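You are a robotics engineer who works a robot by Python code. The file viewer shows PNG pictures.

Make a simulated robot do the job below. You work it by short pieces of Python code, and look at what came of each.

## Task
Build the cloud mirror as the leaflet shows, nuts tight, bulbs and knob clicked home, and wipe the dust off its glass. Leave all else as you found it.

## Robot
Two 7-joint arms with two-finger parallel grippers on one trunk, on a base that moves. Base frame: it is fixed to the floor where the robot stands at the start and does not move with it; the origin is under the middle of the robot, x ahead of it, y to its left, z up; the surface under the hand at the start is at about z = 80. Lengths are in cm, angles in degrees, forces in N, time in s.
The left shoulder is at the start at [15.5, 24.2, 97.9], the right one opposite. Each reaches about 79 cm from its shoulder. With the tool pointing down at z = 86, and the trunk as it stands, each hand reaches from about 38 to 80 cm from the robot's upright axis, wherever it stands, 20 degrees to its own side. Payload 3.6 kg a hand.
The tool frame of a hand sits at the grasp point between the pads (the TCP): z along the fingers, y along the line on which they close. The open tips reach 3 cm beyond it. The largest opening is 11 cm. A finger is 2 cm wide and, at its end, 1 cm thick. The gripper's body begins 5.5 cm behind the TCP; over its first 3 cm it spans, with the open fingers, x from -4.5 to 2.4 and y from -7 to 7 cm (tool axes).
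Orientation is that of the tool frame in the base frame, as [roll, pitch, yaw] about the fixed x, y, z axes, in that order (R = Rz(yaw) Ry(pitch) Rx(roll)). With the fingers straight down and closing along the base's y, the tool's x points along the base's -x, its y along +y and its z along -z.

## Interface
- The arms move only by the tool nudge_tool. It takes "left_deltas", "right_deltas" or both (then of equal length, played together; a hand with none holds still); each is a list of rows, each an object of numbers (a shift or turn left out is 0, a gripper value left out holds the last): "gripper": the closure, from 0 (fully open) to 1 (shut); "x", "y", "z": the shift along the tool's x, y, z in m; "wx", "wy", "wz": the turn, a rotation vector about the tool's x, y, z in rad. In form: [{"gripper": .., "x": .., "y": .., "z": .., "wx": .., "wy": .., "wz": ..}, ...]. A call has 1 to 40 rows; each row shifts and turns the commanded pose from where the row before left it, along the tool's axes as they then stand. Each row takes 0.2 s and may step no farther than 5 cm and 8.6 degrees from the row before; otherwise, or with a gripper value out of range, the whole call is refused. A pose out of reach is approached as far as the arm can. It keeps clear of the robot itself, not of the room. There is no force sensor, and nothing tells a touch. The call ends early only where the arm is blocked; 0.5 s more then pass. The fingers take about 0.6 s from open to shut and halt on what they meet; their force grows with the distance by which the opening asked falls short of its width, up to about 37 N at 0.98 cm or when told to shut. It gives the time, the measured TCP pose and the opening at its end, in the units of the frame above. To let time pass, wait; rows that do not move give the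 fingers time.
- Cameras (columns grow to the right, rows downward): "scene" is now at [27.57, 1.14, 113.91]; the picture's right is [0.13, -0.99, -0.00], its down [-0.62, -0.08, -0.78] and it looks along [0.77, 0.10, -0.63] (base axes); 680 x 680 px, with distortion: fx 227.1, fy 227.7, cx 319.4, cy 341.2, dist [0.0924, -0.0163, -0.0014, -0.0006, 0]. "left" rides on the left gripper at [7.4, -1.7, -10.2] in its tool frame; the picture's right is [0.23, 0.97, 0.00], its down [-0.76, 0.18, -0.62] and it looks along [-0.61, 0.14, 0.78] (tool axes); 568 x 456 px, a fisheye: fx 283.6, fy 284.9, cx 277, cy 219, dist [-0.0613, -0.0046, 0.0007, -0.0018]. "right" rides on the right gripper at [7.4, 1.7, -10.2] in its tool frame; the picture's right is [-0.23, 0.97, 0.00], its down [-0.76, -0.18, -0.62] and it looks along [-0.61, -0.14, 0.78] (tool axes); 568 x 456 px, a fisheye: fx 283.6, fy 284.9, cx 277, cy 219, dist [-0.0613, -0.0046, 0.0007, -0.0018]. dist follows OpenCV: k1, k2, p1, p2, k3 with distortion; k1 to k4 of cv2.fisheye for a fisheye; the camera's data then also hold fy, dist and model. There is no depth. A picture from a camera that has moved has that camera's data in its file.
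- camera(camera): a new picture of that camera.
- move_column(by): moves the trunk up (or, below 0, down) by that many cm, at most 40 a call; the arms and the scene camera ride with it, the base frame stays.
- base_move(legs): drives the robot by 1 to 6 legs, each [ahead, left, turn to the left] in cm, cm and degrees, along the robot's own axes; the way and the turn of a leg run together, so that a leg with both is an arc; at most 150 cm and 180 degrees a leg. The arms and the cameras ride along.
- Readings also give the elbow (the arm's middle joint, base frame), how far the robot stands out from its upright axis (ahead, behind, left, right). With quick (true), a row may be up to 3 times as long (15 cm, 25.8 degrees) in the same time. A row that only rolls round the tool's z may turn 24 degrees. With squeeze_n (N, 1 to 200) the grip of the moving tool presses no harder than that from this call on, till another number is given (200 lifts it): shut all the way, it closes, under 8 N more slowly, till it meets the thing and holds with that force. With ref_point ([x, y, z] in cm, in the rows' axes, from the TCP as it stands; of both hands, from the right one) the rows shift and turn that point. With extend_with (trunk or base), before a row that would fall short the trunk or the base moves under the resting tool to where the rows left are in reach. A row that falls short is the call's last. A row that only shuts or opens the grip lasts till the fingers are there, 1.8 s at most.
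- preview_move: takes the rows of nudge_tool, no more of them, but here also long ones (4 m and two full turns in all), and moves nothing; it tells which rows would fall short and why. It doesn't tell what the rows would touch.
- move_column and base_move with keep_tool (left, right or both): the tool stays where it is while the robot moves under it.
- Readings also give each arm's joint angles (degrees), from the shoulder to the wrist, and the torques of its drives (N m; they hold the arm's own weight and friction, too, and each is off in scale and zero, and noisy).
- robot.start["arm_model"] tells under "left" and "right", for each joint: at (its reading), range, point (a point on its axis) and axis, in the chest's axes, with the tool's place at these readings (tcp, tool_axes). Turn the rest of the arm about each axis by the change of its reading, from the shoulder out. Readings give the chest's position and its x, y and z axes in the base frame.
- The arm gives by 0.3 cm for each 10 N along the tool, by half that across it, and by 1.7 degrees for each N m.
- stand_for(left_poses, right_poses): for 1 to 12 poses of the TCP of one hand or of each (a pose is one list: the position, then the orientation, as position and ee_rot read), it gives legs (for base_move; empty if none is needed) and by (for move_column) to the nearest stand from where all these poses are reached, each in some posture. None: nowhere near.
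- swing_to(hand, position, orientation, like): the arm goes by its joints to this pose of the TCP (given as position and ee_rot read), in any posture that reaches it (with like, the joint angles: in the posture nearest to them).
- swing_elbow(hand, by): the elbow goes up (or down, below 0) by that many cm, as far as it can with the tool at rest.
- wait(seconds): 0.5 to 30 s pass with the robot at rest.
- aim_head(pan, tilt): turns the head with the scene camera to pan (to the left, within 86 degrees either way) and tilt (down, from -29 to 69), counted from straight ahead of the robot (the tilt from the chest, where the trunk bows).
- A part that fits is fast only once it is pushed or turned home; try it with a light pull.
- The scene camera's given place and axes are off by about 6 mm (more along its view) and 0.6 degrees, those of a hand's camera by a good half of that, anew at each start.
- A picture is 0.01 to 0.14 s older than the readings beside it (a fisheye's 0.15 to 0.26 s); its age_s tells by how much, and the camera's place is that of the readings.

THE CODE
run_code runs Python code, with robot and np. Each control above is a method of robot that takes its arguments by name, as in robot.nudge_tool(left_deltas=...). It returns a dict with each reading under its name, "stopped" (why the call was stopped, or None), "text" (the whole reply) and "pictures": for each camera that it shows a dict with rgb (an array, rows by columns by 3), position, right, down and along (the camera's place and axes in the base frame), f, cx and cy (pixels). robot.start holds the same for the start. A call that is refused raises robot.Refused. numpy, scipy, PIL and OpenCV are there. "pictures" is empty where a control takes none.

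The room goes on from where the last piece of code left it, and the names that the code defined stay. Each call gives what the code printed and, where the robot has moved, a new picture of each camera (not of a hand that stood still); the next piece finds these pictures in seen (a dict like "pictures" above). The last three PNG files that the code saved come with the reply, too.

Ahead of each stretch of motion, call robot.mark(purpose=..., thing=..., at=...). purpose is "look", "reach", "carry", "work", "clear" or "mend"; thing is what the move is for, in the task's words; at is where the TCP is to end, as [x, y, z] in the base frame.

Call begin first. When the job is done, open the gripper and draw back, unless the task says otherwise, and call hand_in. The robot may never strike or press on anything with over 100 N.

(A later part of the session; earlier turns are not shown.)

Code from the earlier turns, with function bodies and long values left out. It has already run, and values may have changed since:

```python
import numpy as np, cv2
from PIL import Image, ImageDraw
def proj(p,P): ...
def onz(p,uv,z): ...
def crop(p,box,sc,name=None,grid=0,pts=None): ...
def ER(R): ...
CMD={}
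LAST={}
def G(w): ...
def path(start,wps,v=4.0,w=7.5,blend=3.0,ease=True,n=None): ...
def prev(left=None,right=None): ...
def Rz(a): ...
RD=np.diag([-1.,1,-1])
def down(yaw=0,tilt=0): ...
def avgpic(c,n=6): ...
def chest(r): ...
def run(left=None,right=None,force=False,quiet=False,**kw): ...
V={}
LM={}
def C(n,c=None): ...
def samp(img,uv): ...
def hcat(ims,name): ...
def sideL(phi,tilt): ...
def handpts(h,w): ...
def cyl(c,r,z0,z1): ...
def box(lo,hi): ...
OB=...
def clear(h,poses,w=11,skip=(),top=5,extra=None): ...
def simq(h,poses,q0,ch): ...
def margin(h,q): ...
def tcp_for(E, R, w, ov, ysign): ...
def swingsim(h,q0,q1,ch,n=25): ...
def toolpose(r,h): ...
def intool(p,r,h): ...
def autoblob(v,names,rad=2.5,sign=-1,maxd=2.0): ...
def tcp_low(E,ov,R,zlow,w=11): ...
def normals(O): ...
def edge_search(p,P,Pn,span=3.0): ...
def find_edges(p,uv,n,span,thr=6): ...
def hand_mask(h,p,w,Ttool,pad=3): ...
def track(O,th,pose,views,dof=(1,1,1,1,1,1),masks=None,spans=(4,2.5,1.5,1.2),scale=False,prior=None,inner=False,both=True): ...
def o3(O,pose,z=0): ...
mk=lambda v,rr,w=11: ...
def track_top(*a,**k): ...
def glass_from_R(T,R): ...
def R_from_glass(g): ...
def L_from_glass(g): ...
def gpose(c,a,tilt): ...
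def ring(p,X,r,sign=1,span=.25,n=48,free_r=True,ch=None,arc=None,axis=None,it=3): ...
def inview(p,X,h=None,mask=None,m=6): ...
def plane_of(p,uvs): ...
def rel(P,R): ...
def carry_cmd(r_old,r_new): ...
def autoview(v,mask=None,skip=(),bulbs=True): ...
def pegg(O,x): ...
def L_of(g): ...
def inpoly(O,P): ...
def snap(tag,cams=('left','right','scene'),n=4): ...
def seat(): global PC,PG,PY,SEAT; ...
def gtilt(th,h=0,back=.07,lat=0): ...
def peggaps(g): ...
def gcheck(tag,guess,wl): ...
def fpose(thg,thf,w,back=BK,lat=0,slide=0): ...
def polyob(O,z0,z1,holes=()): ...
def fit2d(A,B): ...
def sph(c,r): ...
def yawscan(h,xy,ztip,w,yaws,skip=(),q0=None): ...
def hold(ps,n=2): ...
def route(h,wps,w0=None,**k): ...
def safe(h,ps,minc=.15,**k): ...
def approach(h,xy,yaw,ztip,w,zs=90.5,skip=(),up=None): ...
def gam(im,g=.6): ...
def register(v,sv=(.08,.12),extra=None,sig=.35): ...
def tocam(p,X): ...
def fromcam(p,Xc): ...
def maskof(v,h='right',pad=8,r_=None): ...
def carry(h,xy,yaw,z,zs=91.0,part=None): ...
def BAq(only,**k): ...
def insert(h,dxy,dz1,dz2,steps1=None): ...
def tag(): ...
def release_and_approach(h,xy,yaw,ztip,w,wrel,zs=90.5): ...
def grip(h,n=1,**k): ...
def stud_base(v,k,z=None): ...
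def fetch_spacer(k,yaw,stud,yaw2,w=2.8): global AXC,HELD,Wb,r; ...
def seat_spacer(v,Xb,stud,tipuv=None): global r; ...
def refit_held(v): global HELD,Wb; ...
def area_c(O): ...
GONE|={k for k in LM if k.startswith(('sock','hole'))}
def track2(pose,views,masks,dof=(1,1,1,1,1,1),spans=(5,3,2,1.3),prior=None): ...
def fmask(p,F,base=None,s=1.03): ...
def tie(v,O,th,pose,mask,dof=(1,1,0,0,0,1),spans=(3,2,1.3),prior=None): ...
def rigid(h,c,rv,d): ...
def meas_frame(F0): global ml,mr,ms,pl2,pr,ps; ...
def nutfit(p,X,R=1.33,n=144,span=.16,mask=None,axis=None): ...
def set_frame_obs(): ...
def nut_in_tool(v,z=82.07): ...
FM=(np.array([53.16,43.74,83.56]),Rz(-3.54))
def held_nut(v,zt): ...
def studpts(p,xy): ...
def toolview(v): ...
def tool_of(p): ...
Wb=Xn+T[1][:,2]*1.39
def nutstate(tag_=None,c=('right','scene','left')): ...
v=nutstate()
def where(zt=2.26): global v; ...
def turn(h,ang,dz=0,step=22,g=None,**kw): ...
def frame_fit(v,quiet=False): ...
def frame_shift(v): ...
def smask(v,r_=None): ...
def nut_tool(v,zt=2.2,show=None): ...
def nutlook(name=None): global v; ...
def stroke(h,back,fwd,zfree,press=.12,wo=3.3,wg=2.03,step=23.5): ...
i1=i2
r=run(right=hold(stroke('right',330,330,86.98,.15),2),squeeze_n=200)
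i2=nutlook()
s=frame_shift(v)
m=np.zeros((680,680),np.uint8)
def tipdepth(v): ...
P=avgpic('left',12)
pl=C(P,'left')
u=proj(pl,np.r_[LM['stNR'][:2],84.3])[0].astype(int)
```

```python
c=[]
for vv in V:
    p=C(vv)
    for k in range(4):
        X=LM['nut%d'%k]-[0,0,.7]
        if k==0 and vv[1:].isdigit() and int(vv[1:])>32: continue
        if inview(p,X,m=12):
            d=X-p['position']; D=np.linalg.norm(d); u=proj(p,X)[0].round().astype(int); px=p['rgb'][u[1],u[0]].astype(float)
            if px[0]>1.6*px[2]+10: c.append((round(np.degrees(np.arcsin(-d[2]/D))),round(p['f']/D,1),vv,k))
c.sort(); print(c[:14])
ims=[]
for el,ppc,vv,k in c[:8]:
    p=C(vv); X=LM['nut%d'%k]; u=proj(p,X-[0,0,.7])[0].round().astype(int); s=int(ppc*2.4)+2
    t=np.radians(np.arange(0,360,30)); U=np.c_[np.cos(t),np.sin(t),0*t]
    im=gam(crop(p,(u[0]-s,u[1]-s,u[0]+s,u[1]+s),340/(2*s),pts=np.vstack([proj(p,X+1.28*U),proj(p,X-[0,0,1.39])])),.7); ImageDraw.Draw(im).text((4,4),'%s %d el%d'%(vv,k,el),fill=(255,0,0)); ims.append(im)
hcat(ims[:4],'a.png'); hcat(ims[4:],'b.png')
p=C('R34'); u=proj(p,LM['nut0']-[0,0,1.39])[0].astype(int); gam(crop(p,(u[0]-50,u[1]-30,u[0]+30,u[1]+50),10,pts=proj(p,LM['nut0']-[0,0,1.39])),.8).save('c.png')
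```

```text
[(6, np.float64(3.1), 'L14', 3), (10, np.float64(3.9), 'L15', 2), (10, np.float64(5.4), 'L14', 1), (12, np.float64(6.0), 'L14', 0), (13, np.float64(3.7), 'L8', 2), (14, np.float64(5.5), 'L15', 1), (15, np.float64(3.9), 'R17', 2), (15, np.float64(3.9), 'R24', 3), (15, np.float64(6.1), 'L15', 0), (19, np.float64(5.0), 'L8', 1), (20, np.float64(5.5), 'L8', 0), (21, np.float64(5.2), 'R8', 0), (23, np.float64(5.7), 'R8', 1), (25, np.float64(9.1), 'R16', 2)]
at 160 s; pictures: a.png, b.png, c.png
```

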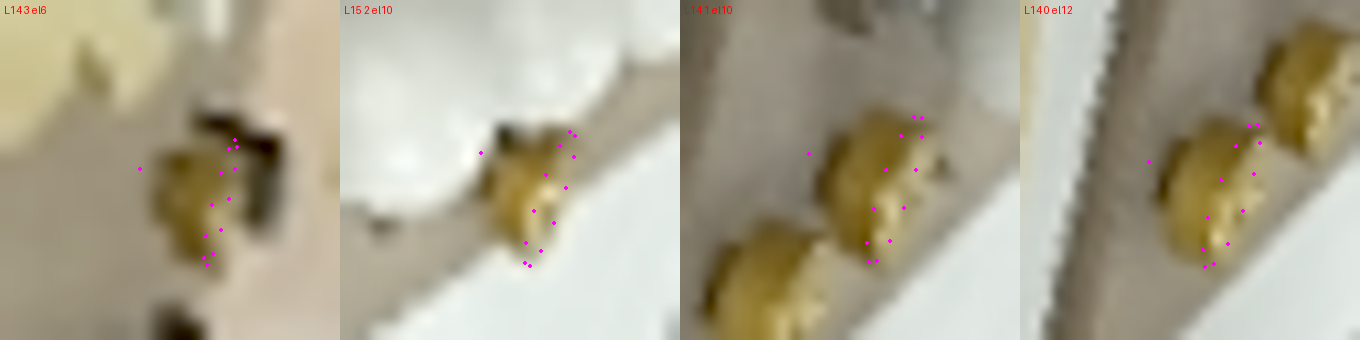

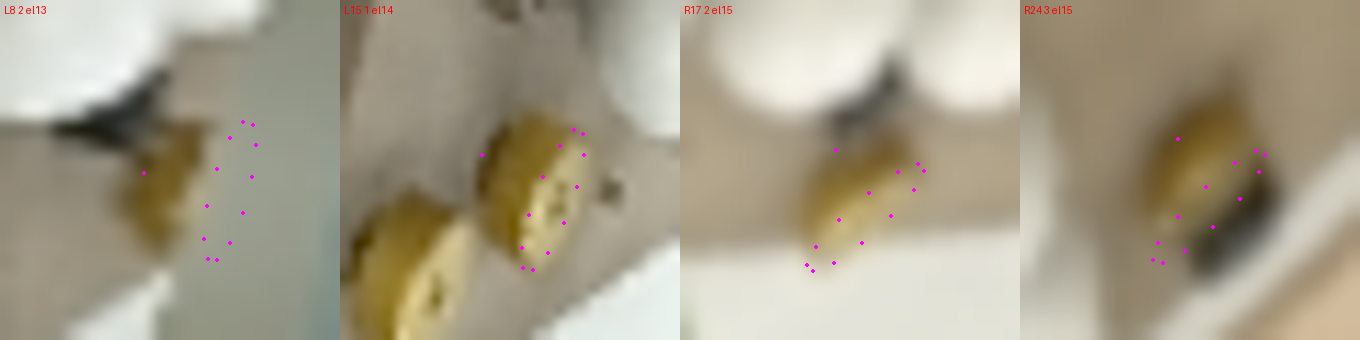

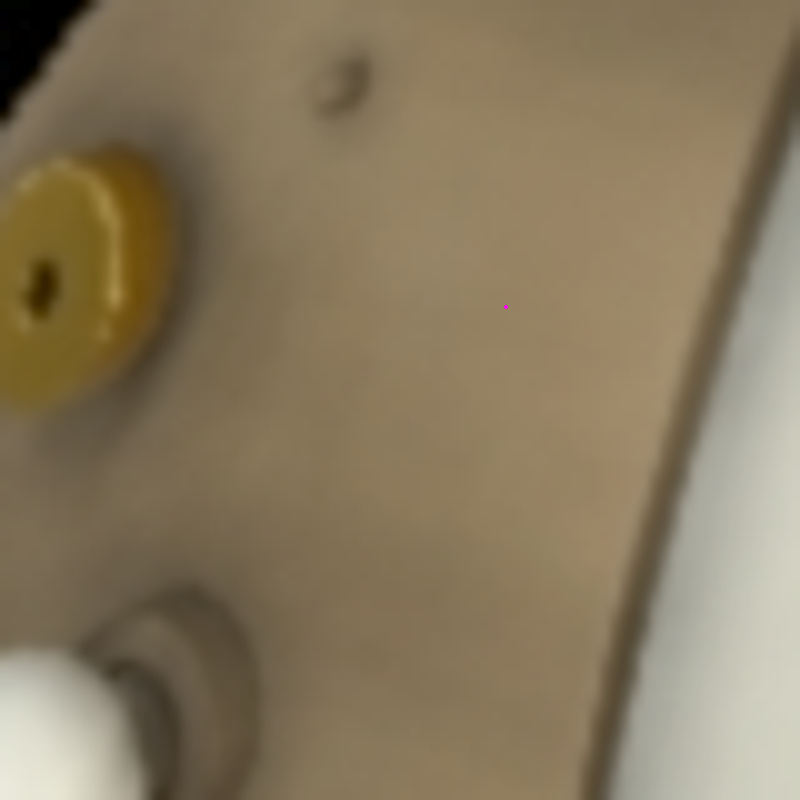

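```python
i1=i2
r=run(right=hold(stroke('right',330,330,86.88,.12),2)); i2=nutlook(); hcat([i1,i2],'a.png')
s=frame_shift(v); print(tool_of(C(V[v]))[0]-s, tipdepth(v)); track2(FM,[C('S'+v[1:])],[m],dof=(1,1,0,0,0,1),spans=(3,2,1.3,1.1));
```

```text
t 168.4 stopped None
right [46.42, 33.08, 86.9] [179.9, -0.1, -98.4] w 2.46 q [107.4, 31.5, -68.0, 123.5, -135.7, 139.1, 155.4] cmd-meas [-0.05 -0.06 -0.14] [ 0.1 -0.1  0.4]
R44 nut in tool [0.03 0.03 2.2 ] 1.228 angle -12.6 0.011 0.014 tq [12.62, 0.81, 6.71, -0.73, -0.21, -0.36, -0.06] w 2.46
R44 sockets ['RT', 'R'] shift [ 0.06 -0.   -0.07 -0.58] res 0.05
[46.47 33.03 87.02] (np.float64(2.0999999999999606), np.float64(239.0), np.float64(8.0), array([281.14, 180.93]))
frame [53.1  43.72 83.56] [ 0.    0.   -3.66] 649 0.19
at 168 s; pictures: scene, a.png
```

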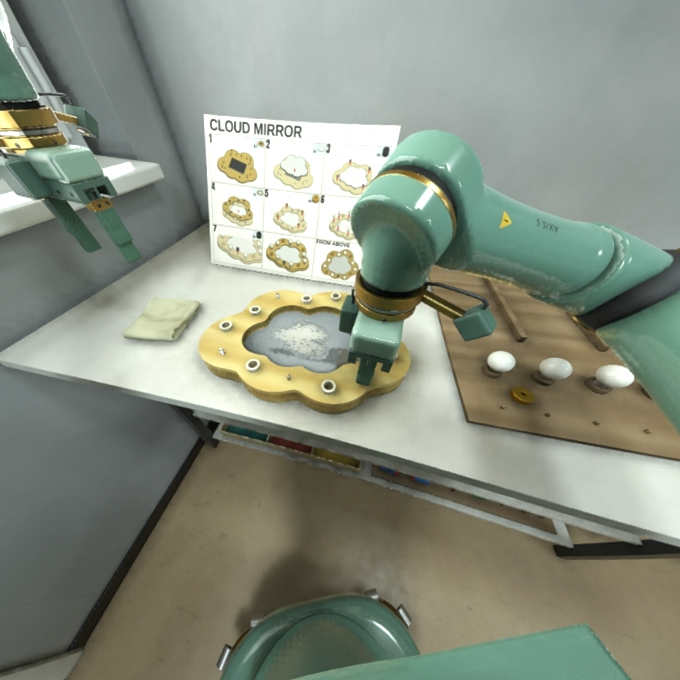

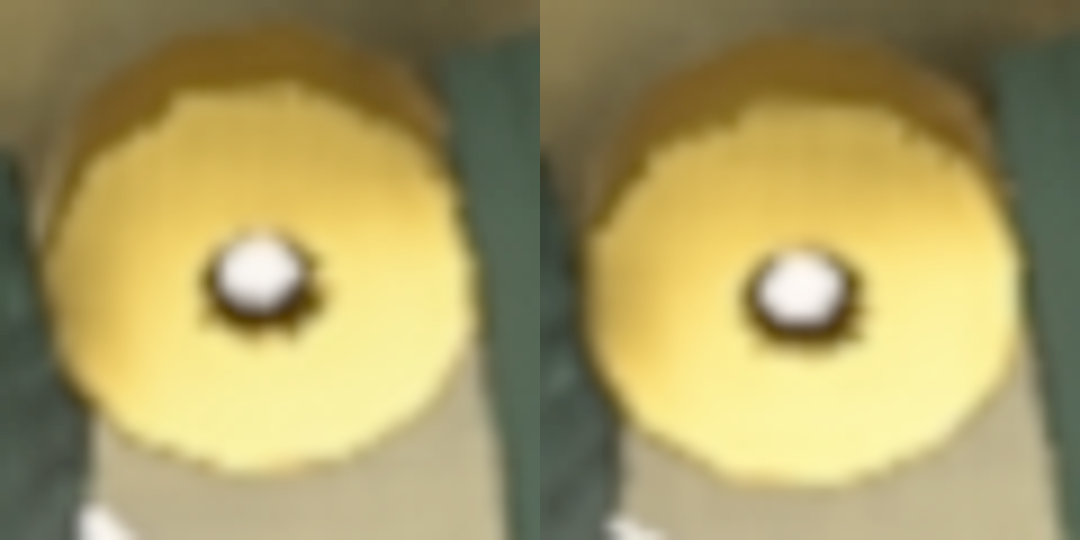

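```python
i1=i2; p0,R0=CMD['right']
a=[(p0,R0,1.0)]*2+turn('right',14,0,step=7,g=1.0)
r=run(right=hold(a,1)); i2=nutlook(); hcat([i1,i2],'a.png')
s=frame_shift(v); print(tool_of(C(V[v]))[0]-s, tipdepth(v)); track2(FM,[C('S'+v[1:])],[m],dof=(1,1,0,0,0,1),spans=(8,5,3,2,1.3,1.1));
```

```text
t 169.8 stopped None
right [46.44, 33.12, 86.92] [-179.8, 0.0, -111.2] w 2.3 q [106.1, 30.9, -66.5, 123.6, -138.5, 141.9, 166.6] cmd-meas [-0.07 -0.1  -0.16] [ 0.1  0.2 -0.8]
R45 nut in tool [0.09 0.04 2.2 ] 1.232 angle 8.8 0.016 0.009 tq [12.59, 0.59, 7.54, -0.82, 0.12, 0.15, 0.25] w 2.3
R45 sockets ['RT', 'R', 'NR'] shift [-0.01  0.2  -0.09 -3.28] res 0.15
[46.48 33.09 86.98] (np.float64(2.0999999999999606), np.float64(234.0), np.float64(2.0), array([281.08, 179.81]))
frame [53.11 43.73 83.56] [ 0.    0.   -3.67] 663 0.19
at 170 s; pictures: scene, right, a.png
```

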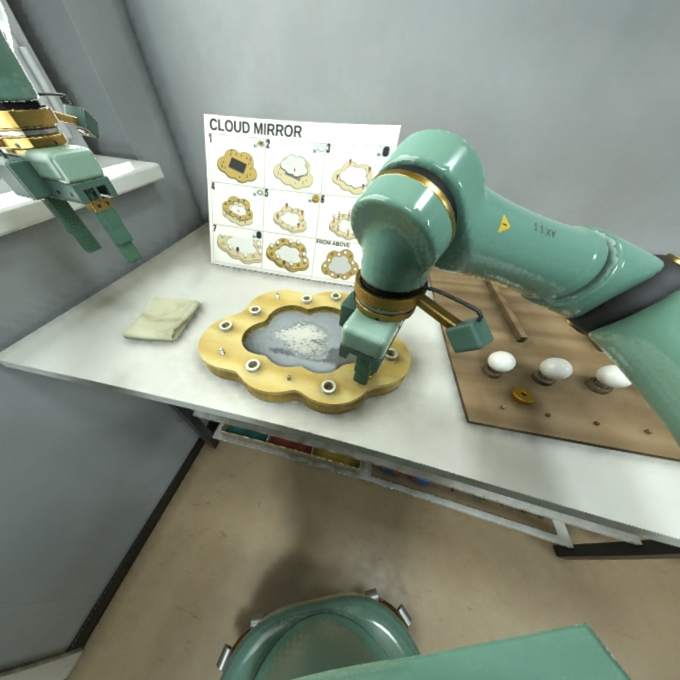

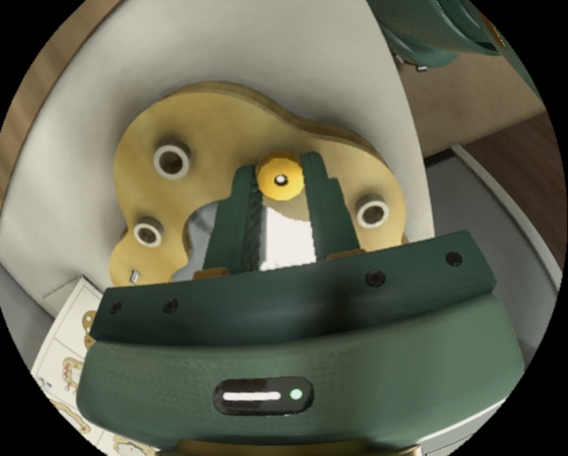

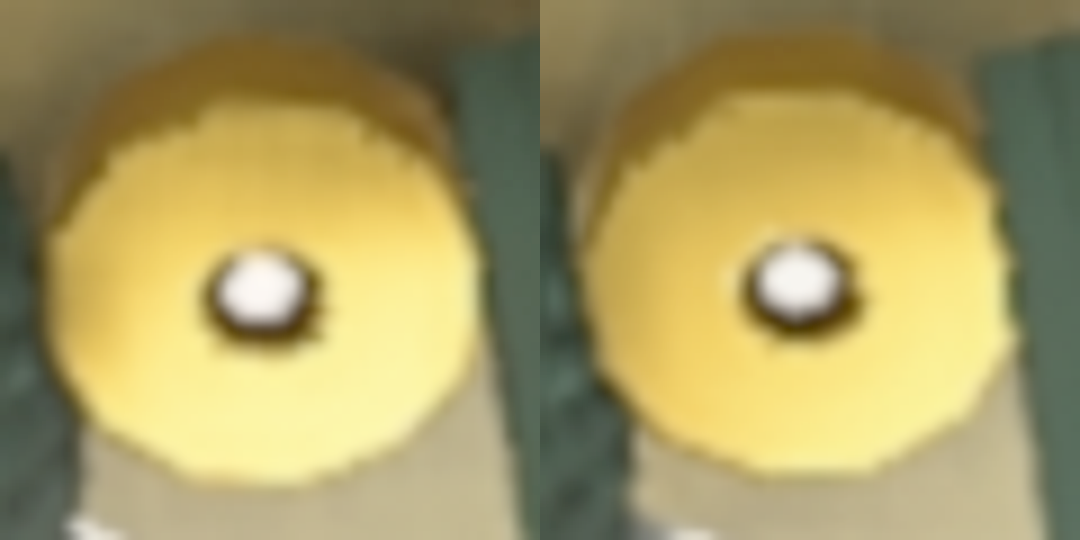

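```python
r=robot.wait(seconds=.5); LAST.update(r); i1=i2; i2=nutlook()
def nut_world(v):
    s,yw=frame_fit(v,True); X,R_,an,am,e=nut_tool(v); T=tool_of(C(V[v])); d=T[1]@[np.cos(np.radians(an)),np.sin(np.radians(an)),0]
    return (np.degrees(np.arctan2(d[1],d[0]))-yw)%30,yw
for vv in('R43','R44','R45',v): print(vv,nut_world(vv))
print(r['right_ee_rot'])
```

```text
R46 nut in tool [0.1  0.04 2.2 ] 1.232 angle 8.1 0.017 0.01 tq [12.26, 0.76, 7.74, -0.36, 0.32, 0.13, 0.17] w 2.3
R43 (np.float64(14.759928722135427), np.float64(-0.9617579667290065))
R44 (np.float64(4.840393653147913), np.float64(-0.5788822294218775))
R45 (np.float64(3.157154235895632), np.float64(-3.284131285113566))
R46 (np.float64(0.6822335744086985), np.float64(-0.31520156487023754))
[-179.9, 0.0, -111.5]
at 170 s; pictures: scene
```

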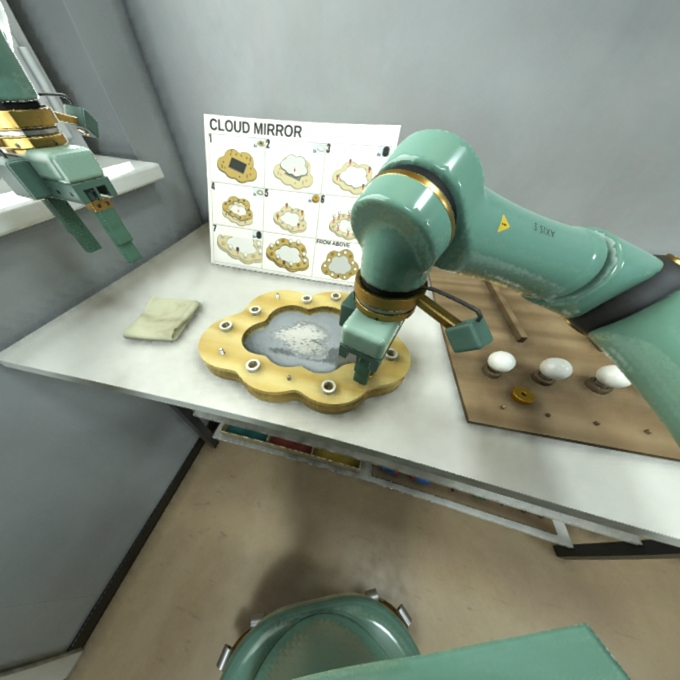

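```python
def platepose(t_=None,mask=None):
    vv='S'+(t_ or v[1:]); mm=smask(vv) if mask is None else mask
    return track2(FM,[C(vv)],[mm],dof=(1,1,0,0,0,1),spans=(6,4,2,1.3,1.1))
r=run(right=hold(stroke('right',90,0,86.8,0,wg=0),0)); r=run(right=hold(turn('right',30,0,step=10),3)); i1=i2; i2=nutlook(); print(nut_world(v)); platepose(); hcat([i1,i2],'a.png')
```

```text
t 173.3 stopped None
right [46.39, 33.13, 87.01] [179.8, 0.2, -22.1] w 2.29 q [117.0, 33.9, -78.3, 123.4, -121.8, 124.0, 87.5] cmd-meas [-0.02 -0.11 -0.21] [ 0.1 -0.3  0.1]
t 174.8 stopped None
right [46.38, 33.11, 87.01] [179.8, 0.0, -51.7] w 2.48 q [113.8, 33.3, -74.9, 123.5, -126.0, 128.6, 114.9] cmd-meas [-0.01 -0.09 -0.21] [ 0.1 -0.2 -0.3]
R47 nut in tool [0.01 0.03 2.2 ] 1.221 angle -5.8 0.015 0.03 tq [12.19, 1.61, 7.12, -1.34, -0.47, -0.28, 0.29] w 2.48
(np.float64(14.462925450351555), np.float64(-0.4351774762905011))
frame [53.11 43.75 83.56] [ 0.    0.   -3.76] 601 0.19
at 175 s; pictures: scene, right, a.png
```

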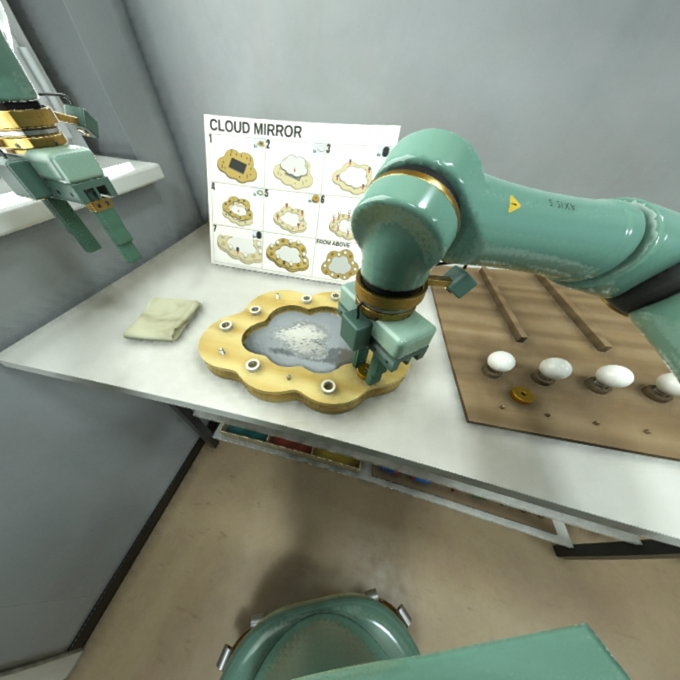

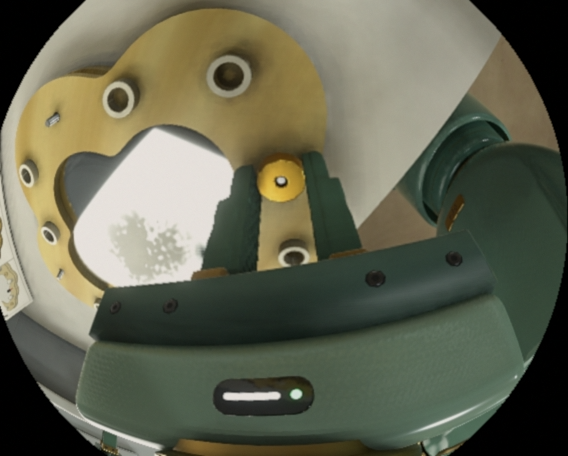

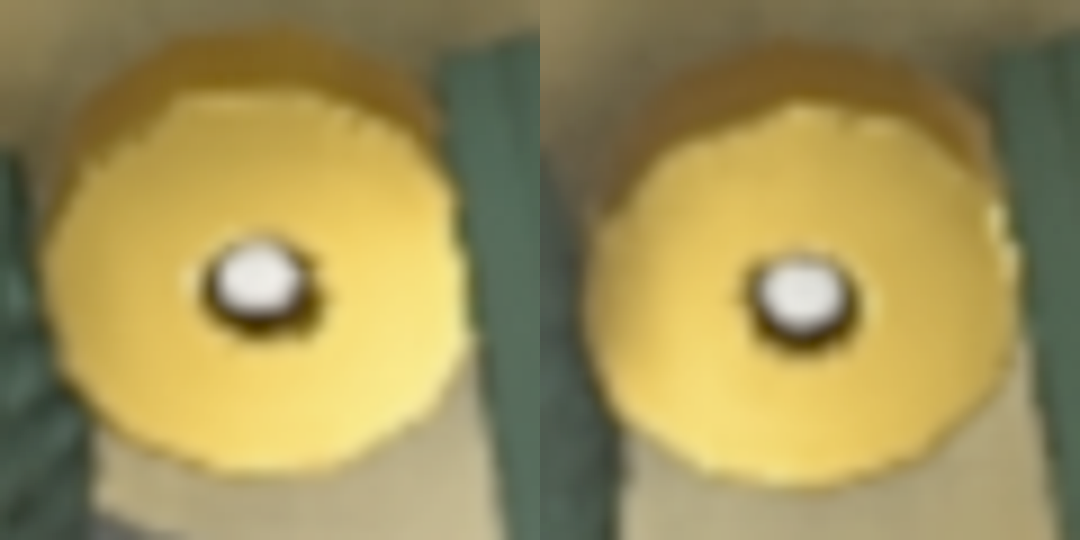

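```python
r=run(right=hold(turn('right',45,0,step=12),3)); i1=i2; i2=nutlook(); print(nut_world(v),tipdepth(v)); platepose(); hcat([i1,i2],'a.png')
```

```text
t 176.5 stopped None
right [46.34, 33.13, 86.96] [180.0, -0.2, -96.7] w 2.47 q [108.0, 31.5, -68.6, 123.4, -135.1, 138.5, 154.2] cmd-meas [ 0.03 -0.11 -0.16] [ 0.2 -0.  -0.3]
R48 nut in tool [0.08 0.03 2.2 ] 1.22 angle 9.4 0.022 0.012 tq [12.85, 1.89, 6.91, -0.74, -0.46, -0.03, 0.25] w 2.47
(np.float64(14.279366293204532), np.float64(-0.42946970642890236)) (np.float64(1.7999999999999616), np.float64(241.0), np.float64(6.0), array([280.96, 180.04]))
frame [53.11 43.74 83.56] [ 0.   0.  -3.8] 608 0.19
at 177 s; pictures: scene, right, a.png
```

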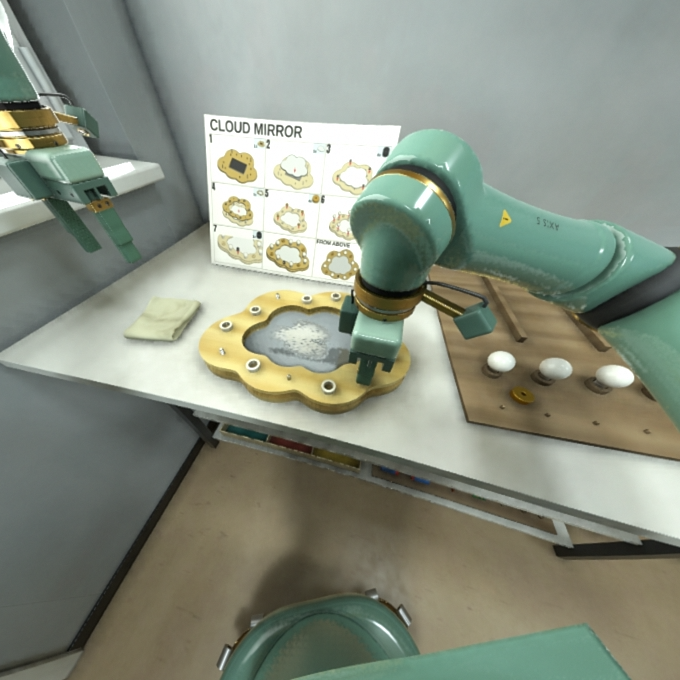

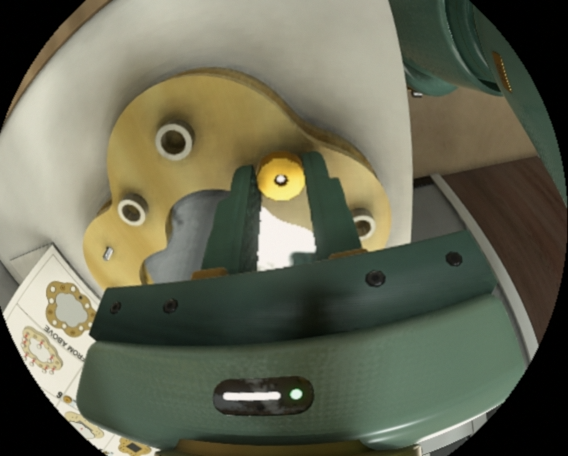

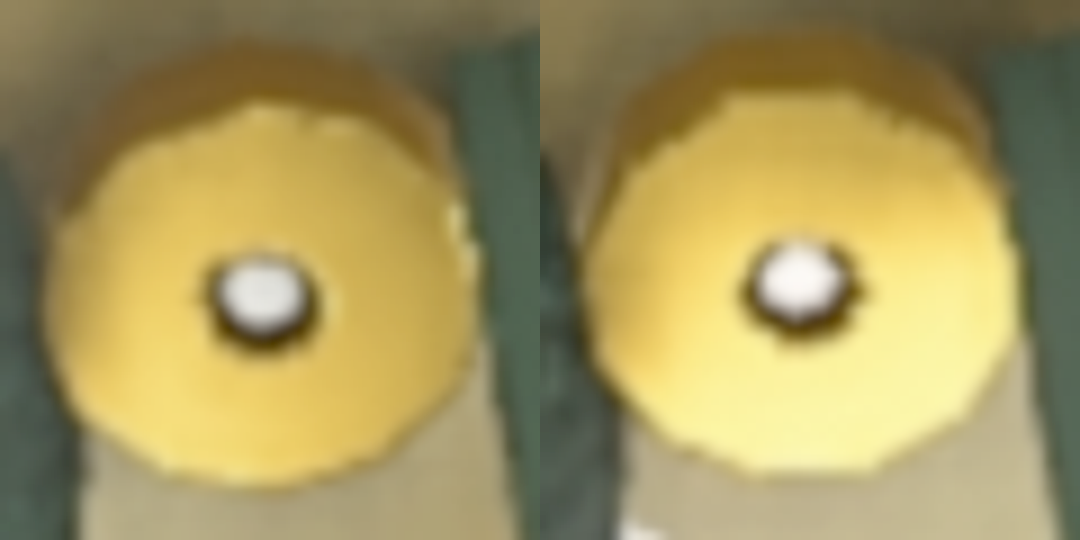

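```python
OB['onNR']=cyl(LM['stNR'],1.32,83,84.72)
def rel_path(h,xy,yaw0,yaw1,ztip,w,wrel,zs=90.5,lift=(0.6,2.2)):
    """let go, rise, go over to xy while turning from yaw0 to yaw1 (any span), sink to the grip"""
    p0,R0=CMD[h]; a=[(p0,R0,G(wrel))]*2+[(p0+[0,0,z],R0,G(wrel)) for z in lift]
    z1=max(zs,p0[2]+4.5); P1=np.r_[p0[:2],z1]; P2=np.r_[xy[:2],zs]; d=yaw1-yaw0
    wps=[(P1,Rz(d*.08)@R0,G(wrel))]+[(P1+(P2-P1)*s,Rz(d*(.08+.92*s))@R0,G(wrel+(w-wrel)*s)) for s in(1/3,2/3)]+[(P2,down(yaw1),G(w)),(np.r_[xy[:2],ztip+3+2.2],down(yaw1),G(w))]
    a+=path(a[-1],wps,v=4.7,w=8.3,blend=3)
    return a+[(np.r_[xy[:2],ztip+3+d],down(yaw1),G(w)) for d in(1.0,.25,0,0)]
def yawof(h,near):
    y=ER(CMD[h][1]@RD)[2]; return y+360*round((near-y)/360)
def carry2(h,xy,yaw0,yaw1,z,zs=90.8,lift=(.5,1.8),part=None,v=4.6):
    p0,R0=CMD[h]; a=[(p0+[0,0,q],R0) for q in lift]; d=yaw1-yaw0; R_=down(yaw1)
    off=np.zeros(3) if part is None else R_@part
    P1=np.r_[p0[:2],zs]; P2=np.r_[np.array(xy[:2])-off[:2],max(zs,z)]
    wps=[(P1,Rz(d*.03)@R0)]+[(P1+(P2-P1)*s,Rz(d*(.03+.97*s))@R0) for s in(1/3,2/3)]+[(P2,R_)]
    if z<P2[2]-.01: wps.append((np.r_[P2[:2],z],R_))
    return a+path(a[-1],wps,v=v,w=8.3,blend=3)
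a=rel_path('right',LM['nut1'],yawof('right',80),234.5,81.25,3.7,3.5); print(len(a)); safe('right',a[4:],minc=.3)
robot.mark(purpose='reach',thing='nut',at=np.r_[LM['nut1'][:2],84.25].tolist())
r=run(right=a)
def centre_nut(k):
    global v
    t_=tag(); snap(t_,('right','scene')); v='R'+t_; p=C(V[v]); T=tool_of(p); X0=T[0]+T[1]@[0,0,3]; X0[2]=82.07
    X,R_,an,am,e=nutfit(p,X0,1.26,mask=maskof(v,pad=1)); Xb,rb,q=ring(p,X,.3,span=.12); d=(X-T[0])@T[1]
    print(v,'nut',X-LM[k],round(R_,3),round(an,1),am,e,'bore',round(rb,3),q,'in tool',d,(Xb-T[0])@T[1]); return d
d=centre_nut('nut1')
```

```text
29
right clear [(('tip', 'nut1'), (0.34, 24)), (('tip', 'tray'), (0.6, 24)), (('tip', 'table'), (0.95, 23))]
t 182.7 stopped None
right [48.48, 10.3, 84.4] [179.9, 0.2, 54.5] w 3.65 q [123.9, 83.7, -88.8, 138.2, -121.1, 121.0, -22.9] cmd-meas [ 0.04 -0.08 -0.15] [ 0.2 -0.  -0. ]
R49 nut [0.09 0.06 0.  ] 1.248 9.3 0.019 0.022 bore 0.313 (48, 0.021) in tool [-0.03 -0.04  2.34] [-0.04 -0.03  2.34]
at 183 s; pictures: scene, right
```

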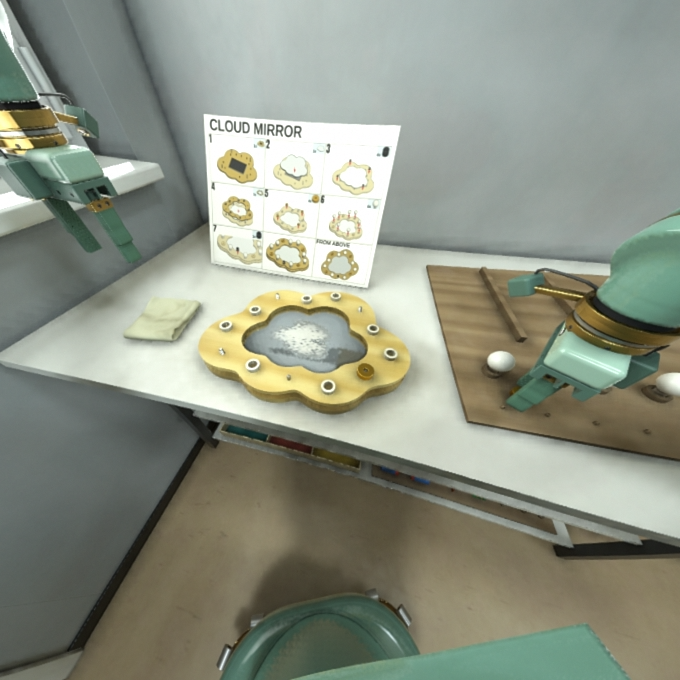

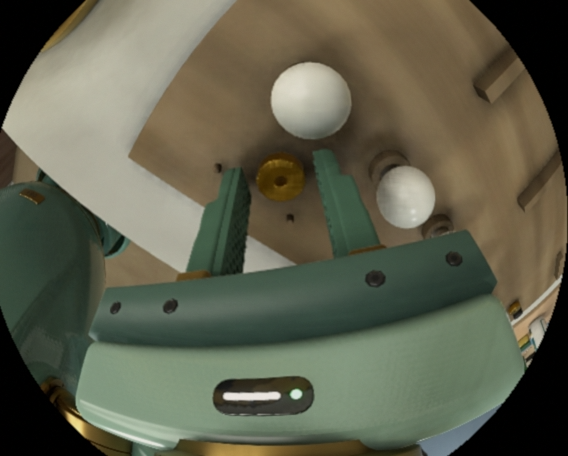

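```python
def take(d,w1=3.0,dz=0):
    global r
    p0,R0=CMD['right']; p1=p0+R0@[d[0],d[1],dz]
    r=run(right=[(p1,R0,G(w1)),(p1,R0,1.0),(p1,R0,1.0)],quiet=True); print('w',r['right_grip_width'],r['right_position'])
take(d,dz=.05); GONE.add('nut1'); OB.pop('nut1',None)
for y in(400,410,420,430,440):
    a=carry2('right',LM['stFL'],234.5,y,90.8); print(y,len(a),prev(right=a)[:90],simq('right',a,LAST['right_joint angles'],chest(LAST))[-1][:2])
```

```text
w 2.47 [48.43, 10.43, 84.3]
400 24 right hand would fall short: row 22, 23, 24 (row 22: joint 7 at its end (1 is at the shoul (array([ 133.,    4., -102.,   64., -103.,   98., -164.]), np.float64(5.52))
410 25 right hand would fall short: row 23, 24, 25 (row 23: joint 7 at its end (1 is at the shoul (array([ 135.,    8., -103.,   71., -104.,   92., -163.]), np.float64(8.01))
420 26 right hand would fall short: row 23, 24, 25, 26 (row 23: joint 7 at its end (1 is at the s (array([ 138.,   12., -105.,   75., -103.,   86., -162.]), np.float64(12.4))
430 28 right hand would fall short: row 24, 25, 26, 27, 28 (row 24: joint 7 at its end (1 is at t (array([ 140.,   14., -108.,   79., -103.,   81., -164.]), np.float64(14.06))
440 29 right hand would fall short: row 24, 25, 26, 27, 28, 29 (row 24: joint 7 at its end (1 is  (array([ 147.,   20., -113.,   82., -101.,   75., -164.]), np.float64(21.65))
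at 184 s; pictures: scene, right
```

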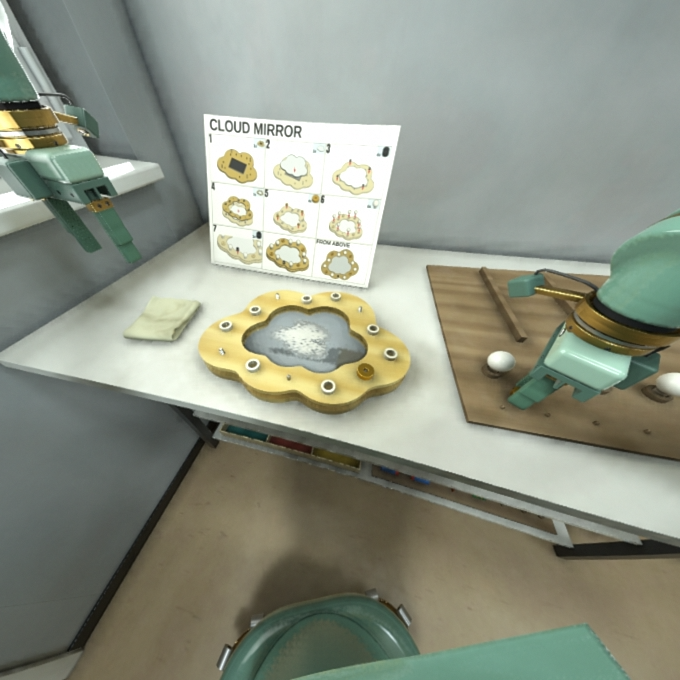

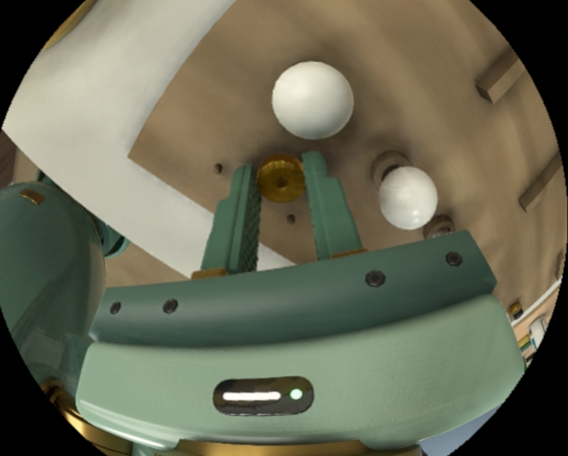

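```python
def best_yaw(xy,y0,cands,z=90.8):
    for y in cands:
        a=hold(carry2('right',xy,y0,y,z),2); p1,R1=a[-1][:2]
        if len(a)+2<=40 and 'every row' in prev(right=a+[(p1-[0,0,2],R1),(p1-[0,0,4],R1)]): return y-5
y=best_yaw(LM['stFL'],234.5,range(395,340,-5)); print(y)
a=hold(carry2('right',LM['stFL'],234.5,y,90.8),2); safe('right',a[1:],w=2.5,minc=.3)
robot.mark(purpose='carry',thing='nut',at=np.r_[LM['stFL'][:2],87.3].tolist())
r=run(right=a)
def hover_nut(k):
    global v,p,Wb
    t_=tag(); snap(t_,('right','scene')); v='R'+t_; p=C(V[v]); T=tool_of(p); s,yw=frame_fit(v)
    Xn=nut_tool(v,2.28)[0]; Xb=ring(toolview(v),[0,0,2.28],.31,span=.12)[0]; print('nut in tool',Xn,Xb)
    Wb=T[0]+T[1]@((Xn+Xb)/2+[0,0,1.15]); S=(LM['st'+k]-T[0])@Rz(yw).T+T[0]+s; print('tool',T[0],ER(T[1]),'nut bottom',Wb,'stud by sockets',S)
    P=avgpic('right',12); u=proj(p,S)[0].astype(int)
    t=np.radians(np.arange(0,360,20)); U=np.c_[np.cos(t),np.sin(t),0*t]; pts=np.vstack([proj(p,S-[0,0,.97]+.355*U),proj(p,S+.19*U)])
    hcat([gam(crop(P,(u[0]-12,u[1]-17,u[0]+12,u[1]+9),26,pts=q),.8) for q in(None,pts)],'a.png')
    print('per crop px: right',(onz(p,[u+[1,0]],S[2])-onz(p,[u],S[2]))[0]/26,'down',(onz(p,[u+[0,1]],S[2])-onz(p,[u],S[2]))[0]/26)
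    return S
S=hover_nut('FL')
```

```text
375
right clear [(('tip', 'bulb0'), (1.87, 0)), (('finger', 'bulb0'), (2.18, 0)), (('finger', 'bulb1'), (2.3, 0))]
t 188.4 stopped None
right [62.51, 52.09, 90.65] [-179.9, -0.2, -165.3] w 2.47 q [130.3, -8.8, -103.1, 38.5, -105.4, 116.1, -169.5] cmd-meas [-0.   -0.19  0.15] [ 0.1 -0.2  0.3]
R50 sockets ['LT', 'TL', 'TR'] shift [ 0.03  0.07 -0.13 -0.04] res 0.025
nut in tool [-0.14 -0.01  2.28] [-0.09  0.01  2.28]
tool [62.61 52.05 90.71] [-179.89   -0.21 -165.24] nut bottom [62.71 52.07 87.28] stud by sockets [62.54 51.98 84.4 ]
per crop px: right [-0.  0.  0.] down [0. 0. 0.]
at 188 s; pictures: scene, right, a.png
```

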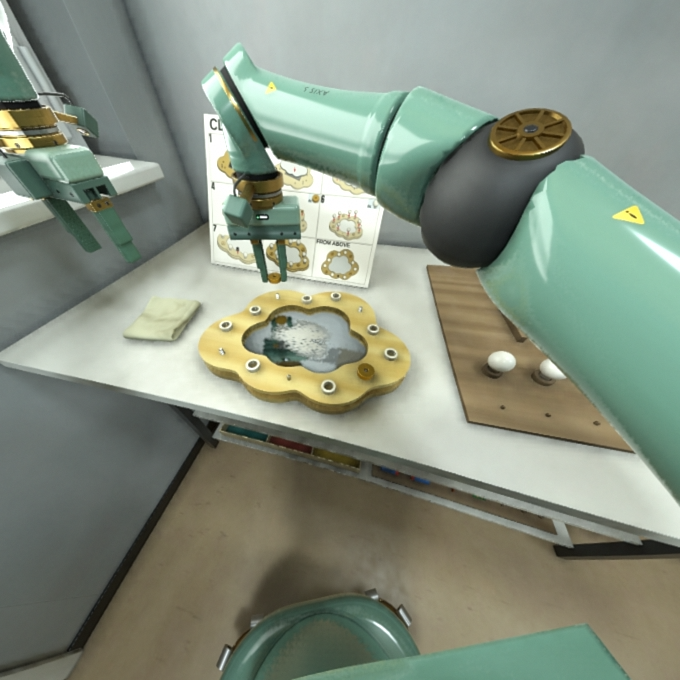

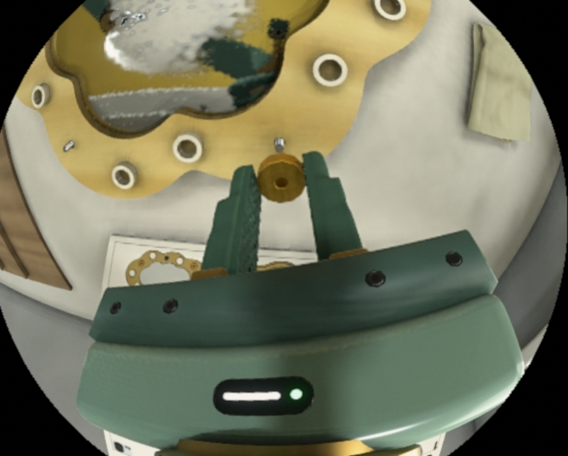

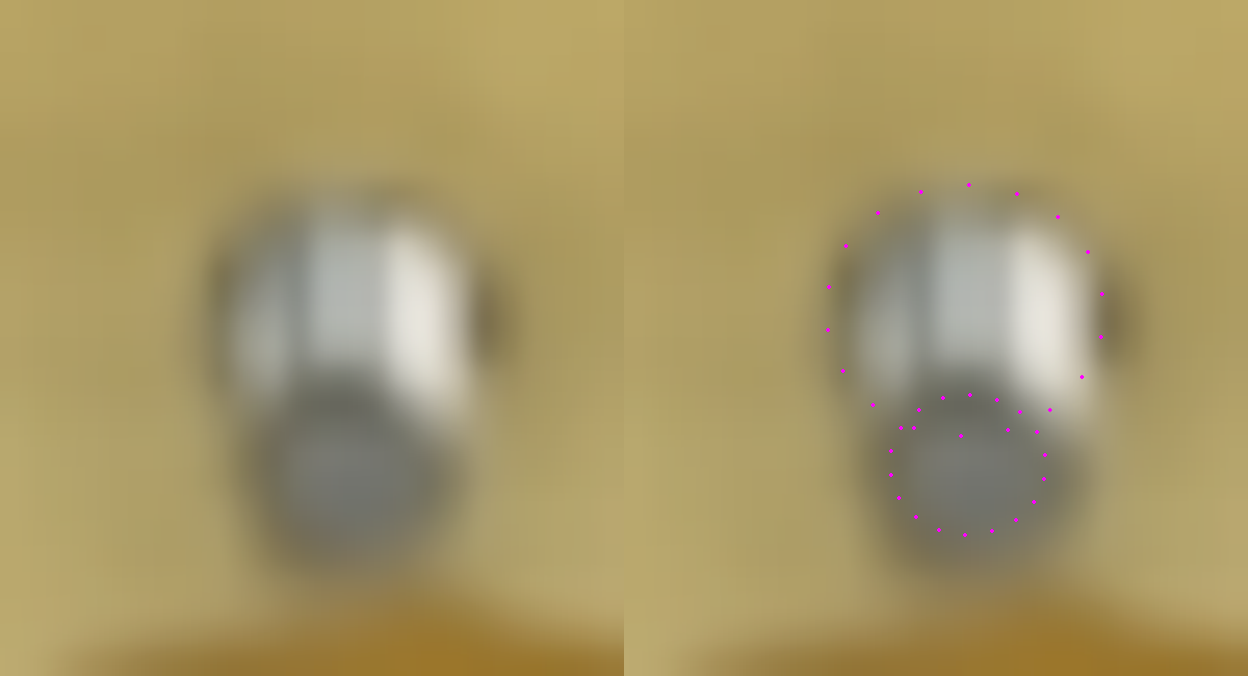

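```python
def set_nut(S,xt,zt,press=.22):
    global r
    T=tool_of(p); top=T[0]+T[1]@[xt,0,zt]; bot=top+T[1][:,2]*1.15; d=S[:2]-bot[:2]; dz=(S[2]+.56)-top[2]-press; p0,R0=CMD['right']; print('shift',d,dz)
    r=run(right=hold([(p0+np.r_[d,dz*s],R0) for s in(.2,.45,.65,.8,.92,1)],2)); print(r['right_joint torques'])
    i=nutlook(); s,yw=frame_fit(v); T=tool_of(C(V[v])); print('nut top in map',T[0]+T[1]@[xt,0,zt]-s); return i
i2=set_nut(S+[.02,0,0],-.06,2.2); i2.save('a.png')
```

```text
shift [-0.1  -0.08] -3.76403658542455
t 190.1 stopped None
right [62.46, 51.94, 87.41] [-180.0, -0.1, -165.4] w 2.47 q [127.0, -6.7, -102.4, 43.6, -106.0, 111.2, -164.0] cmd-meas [-0.05 -0.12 -0.37] [ 0.  -0.1  0.4]
[14.57, 2.55, 4.21, -0.74, 0.28, 0.06, 0.01]
R51 nut in tool [-0.09 -0.    2.2 ] 1.227 angle 0.2 0.017 0.008 tq [14.57, 2.55, 4.21, -0.74, 0.28, 0.06, 0.01] w 2.47
R51 sockets ['LT', 'TL', 'TR'] shift [-0.01  0.08 -0.11 -0.22] res 0.05
nut top in map [62.52 51.91 85.22]
at 190 s; pictures: scene, right, a.png
```

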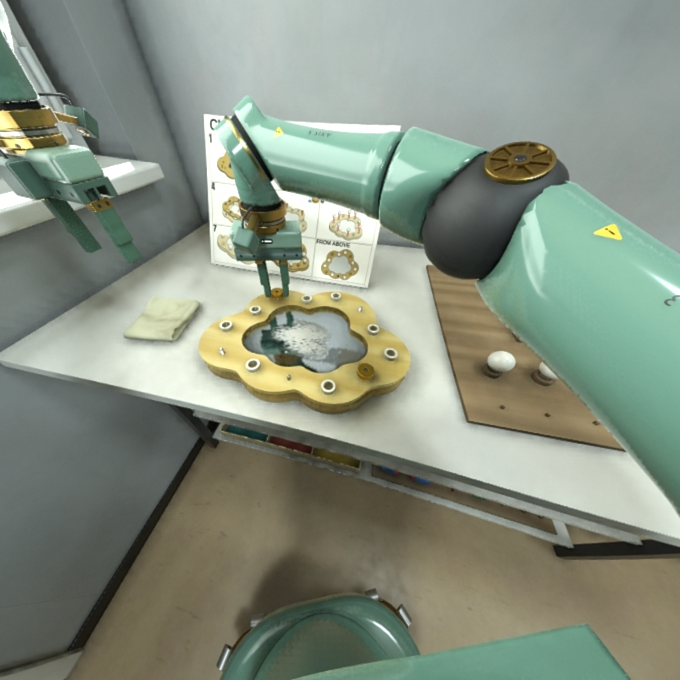

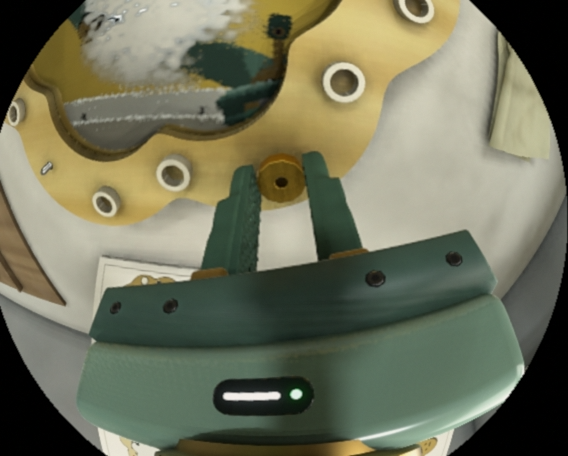

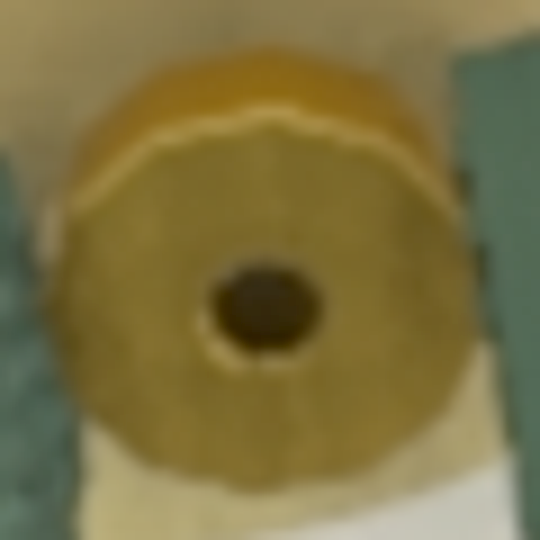

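```python
robot.mark(purpose='work',thing='nut',at=np.r_[LM['stFL'][:2],86.9].tolist())
def report():
    global i1,i2
    i1=i2; i2=nutlook(); s,yw=frame_fit(v); T=tool_of(C(V[v])); X=nut_tool(v)[0]
    print('TCP z in map %.2f'%(T[0]-s)[2],'nut angle in world %.1f'%nut_world(v)[0],'tip edge %.1f'%tipdepth(v)[0]); hcat([i1,i2],'a.png')
a=hold(turn('right',330,0,step=23.5),2); print(prev(right=a))
r=run(right=a); report()
```

```text
every row is in reach
t 193.8 stopped None
right [62.6, 51.97, 87.33] [-179.9, -0.2, -135.2] w 2.47 q [116.5, -6.8, -76.7, 43.4, -142.2, 127.9, 157.5] cmd-meas [-0.19 -0.15 -0.29] [ 0.2 -0.1  0.2]
R52 nut in tool [-0.03 -0.    2.2 ] 1.287 angle -1.7 0.014 0.011 tq [15.52, 1.23, 4.6, 1.26, 0.18, 0.0, 0.03] w 2.47
R52 sockets ['L', 'LT', 'TL', 'TR'] shift [ 0.07  0.04 -0.12 -0.96] res 0.1
TCP z in map 87.33 nut angle in world 17.5 tip edge -0.9
at 194 s; pictures: scene, right, a.png
```

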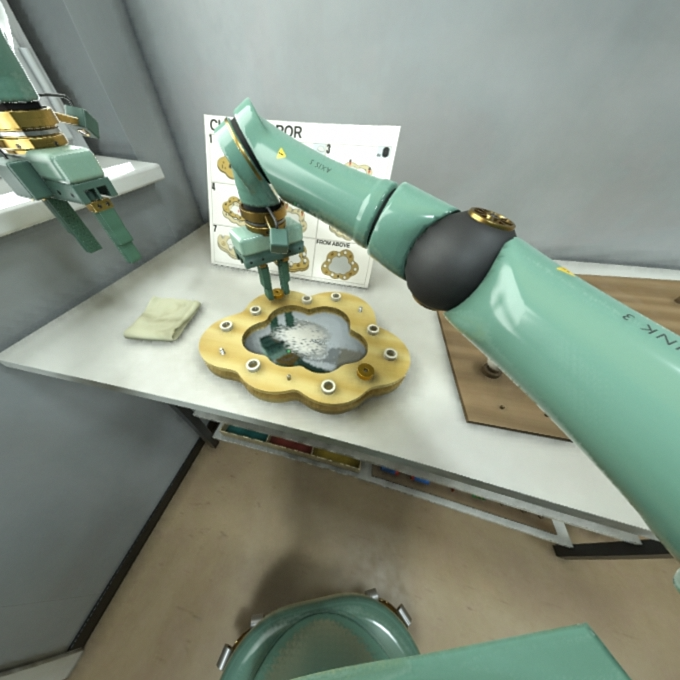

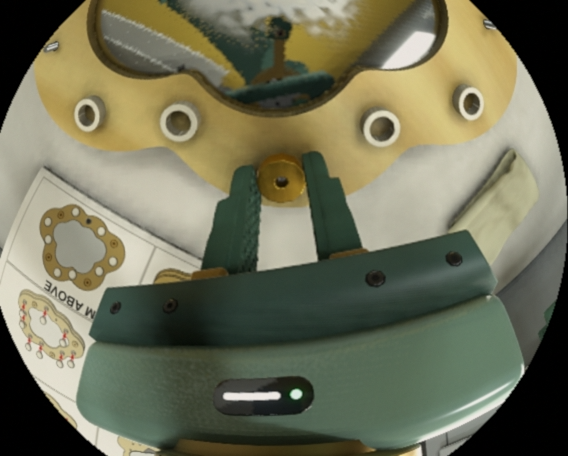

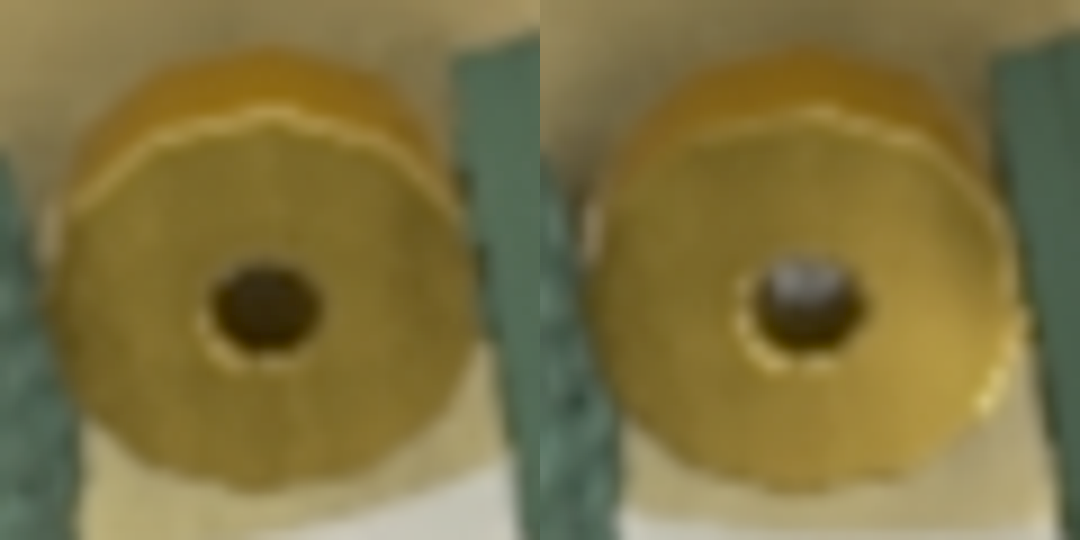

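```python
def run_stroke(back,fwd,z,press=.11):
    global r
    a=hold(stroke('right',back,fwd,z,press,wg=0,step=23.8),2)
    r=run(right=a,quiet=True); print('t',r['clock'],'q7',r['right_joint angles'][6],'z',r['right_position'][2]); report()
for z,b in((87.12,335),(87.02,340),(86.92,340)):
    run_stroke(b,340,z)
    if r['right_joint torques'][6]>.17: break
platepose();
```

```text
t 202.6 q7 163.3 z 86.99
R53 nut in tool [-0.13 -0.02  2.2 ] 1.246 angle 5.5 0.013 0.011 tq [16.32, 1.36, 5.01, 1.2, 0.25, 0.09, 0.03] w 2.33
R53 sockets ['L', 'LT', 'TL', 'TR'] shift [ 0.07  0.02 -0.03 -0.62] res 0.15
TCP z in map 87.11 nut angle in world 4.5 tip edge -0.7
t 211.4 q7 163.7 z 87.02
R54 nut in tool [-0.11 -0.02  2.2 ] 1.303 angle -11.5 0.014 0.014 tq [16.28, 0.4, 5.11, 1.34, 0.48, 0.2, -0.04] w 2.49
R54 sockets ['L', 'LT', 'TL', 'TR'] shift [ 0.18  0.04 -0.06 -0.6 ] res 0.15
TCP z in map 86.96 nut angle in world 21.7 tip edge 1.0
t 220.2 q7 163.8 z 86.85
R55 nut in tool [-0.16 -0.04  2.2 ] 1.304 angle -7.6 0.026 0.019 tq [16.06, 0.77, 5.0, 1.17, 0.21, 0.21, -0.01] w 2.33
R55 sockets ['L', 'LT', 'TL', 'TR'] shift [ 0.23  0.09  0.1  -0.53] res 0.125
TCP z in map 86.84 nut angle in world 17.7 tip edge 1.7
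frame [53.16 43.73 83.56] [ 0.    0.   -3.87] 856 0.2
at 220 s; pictures: scene, right, a.png
```

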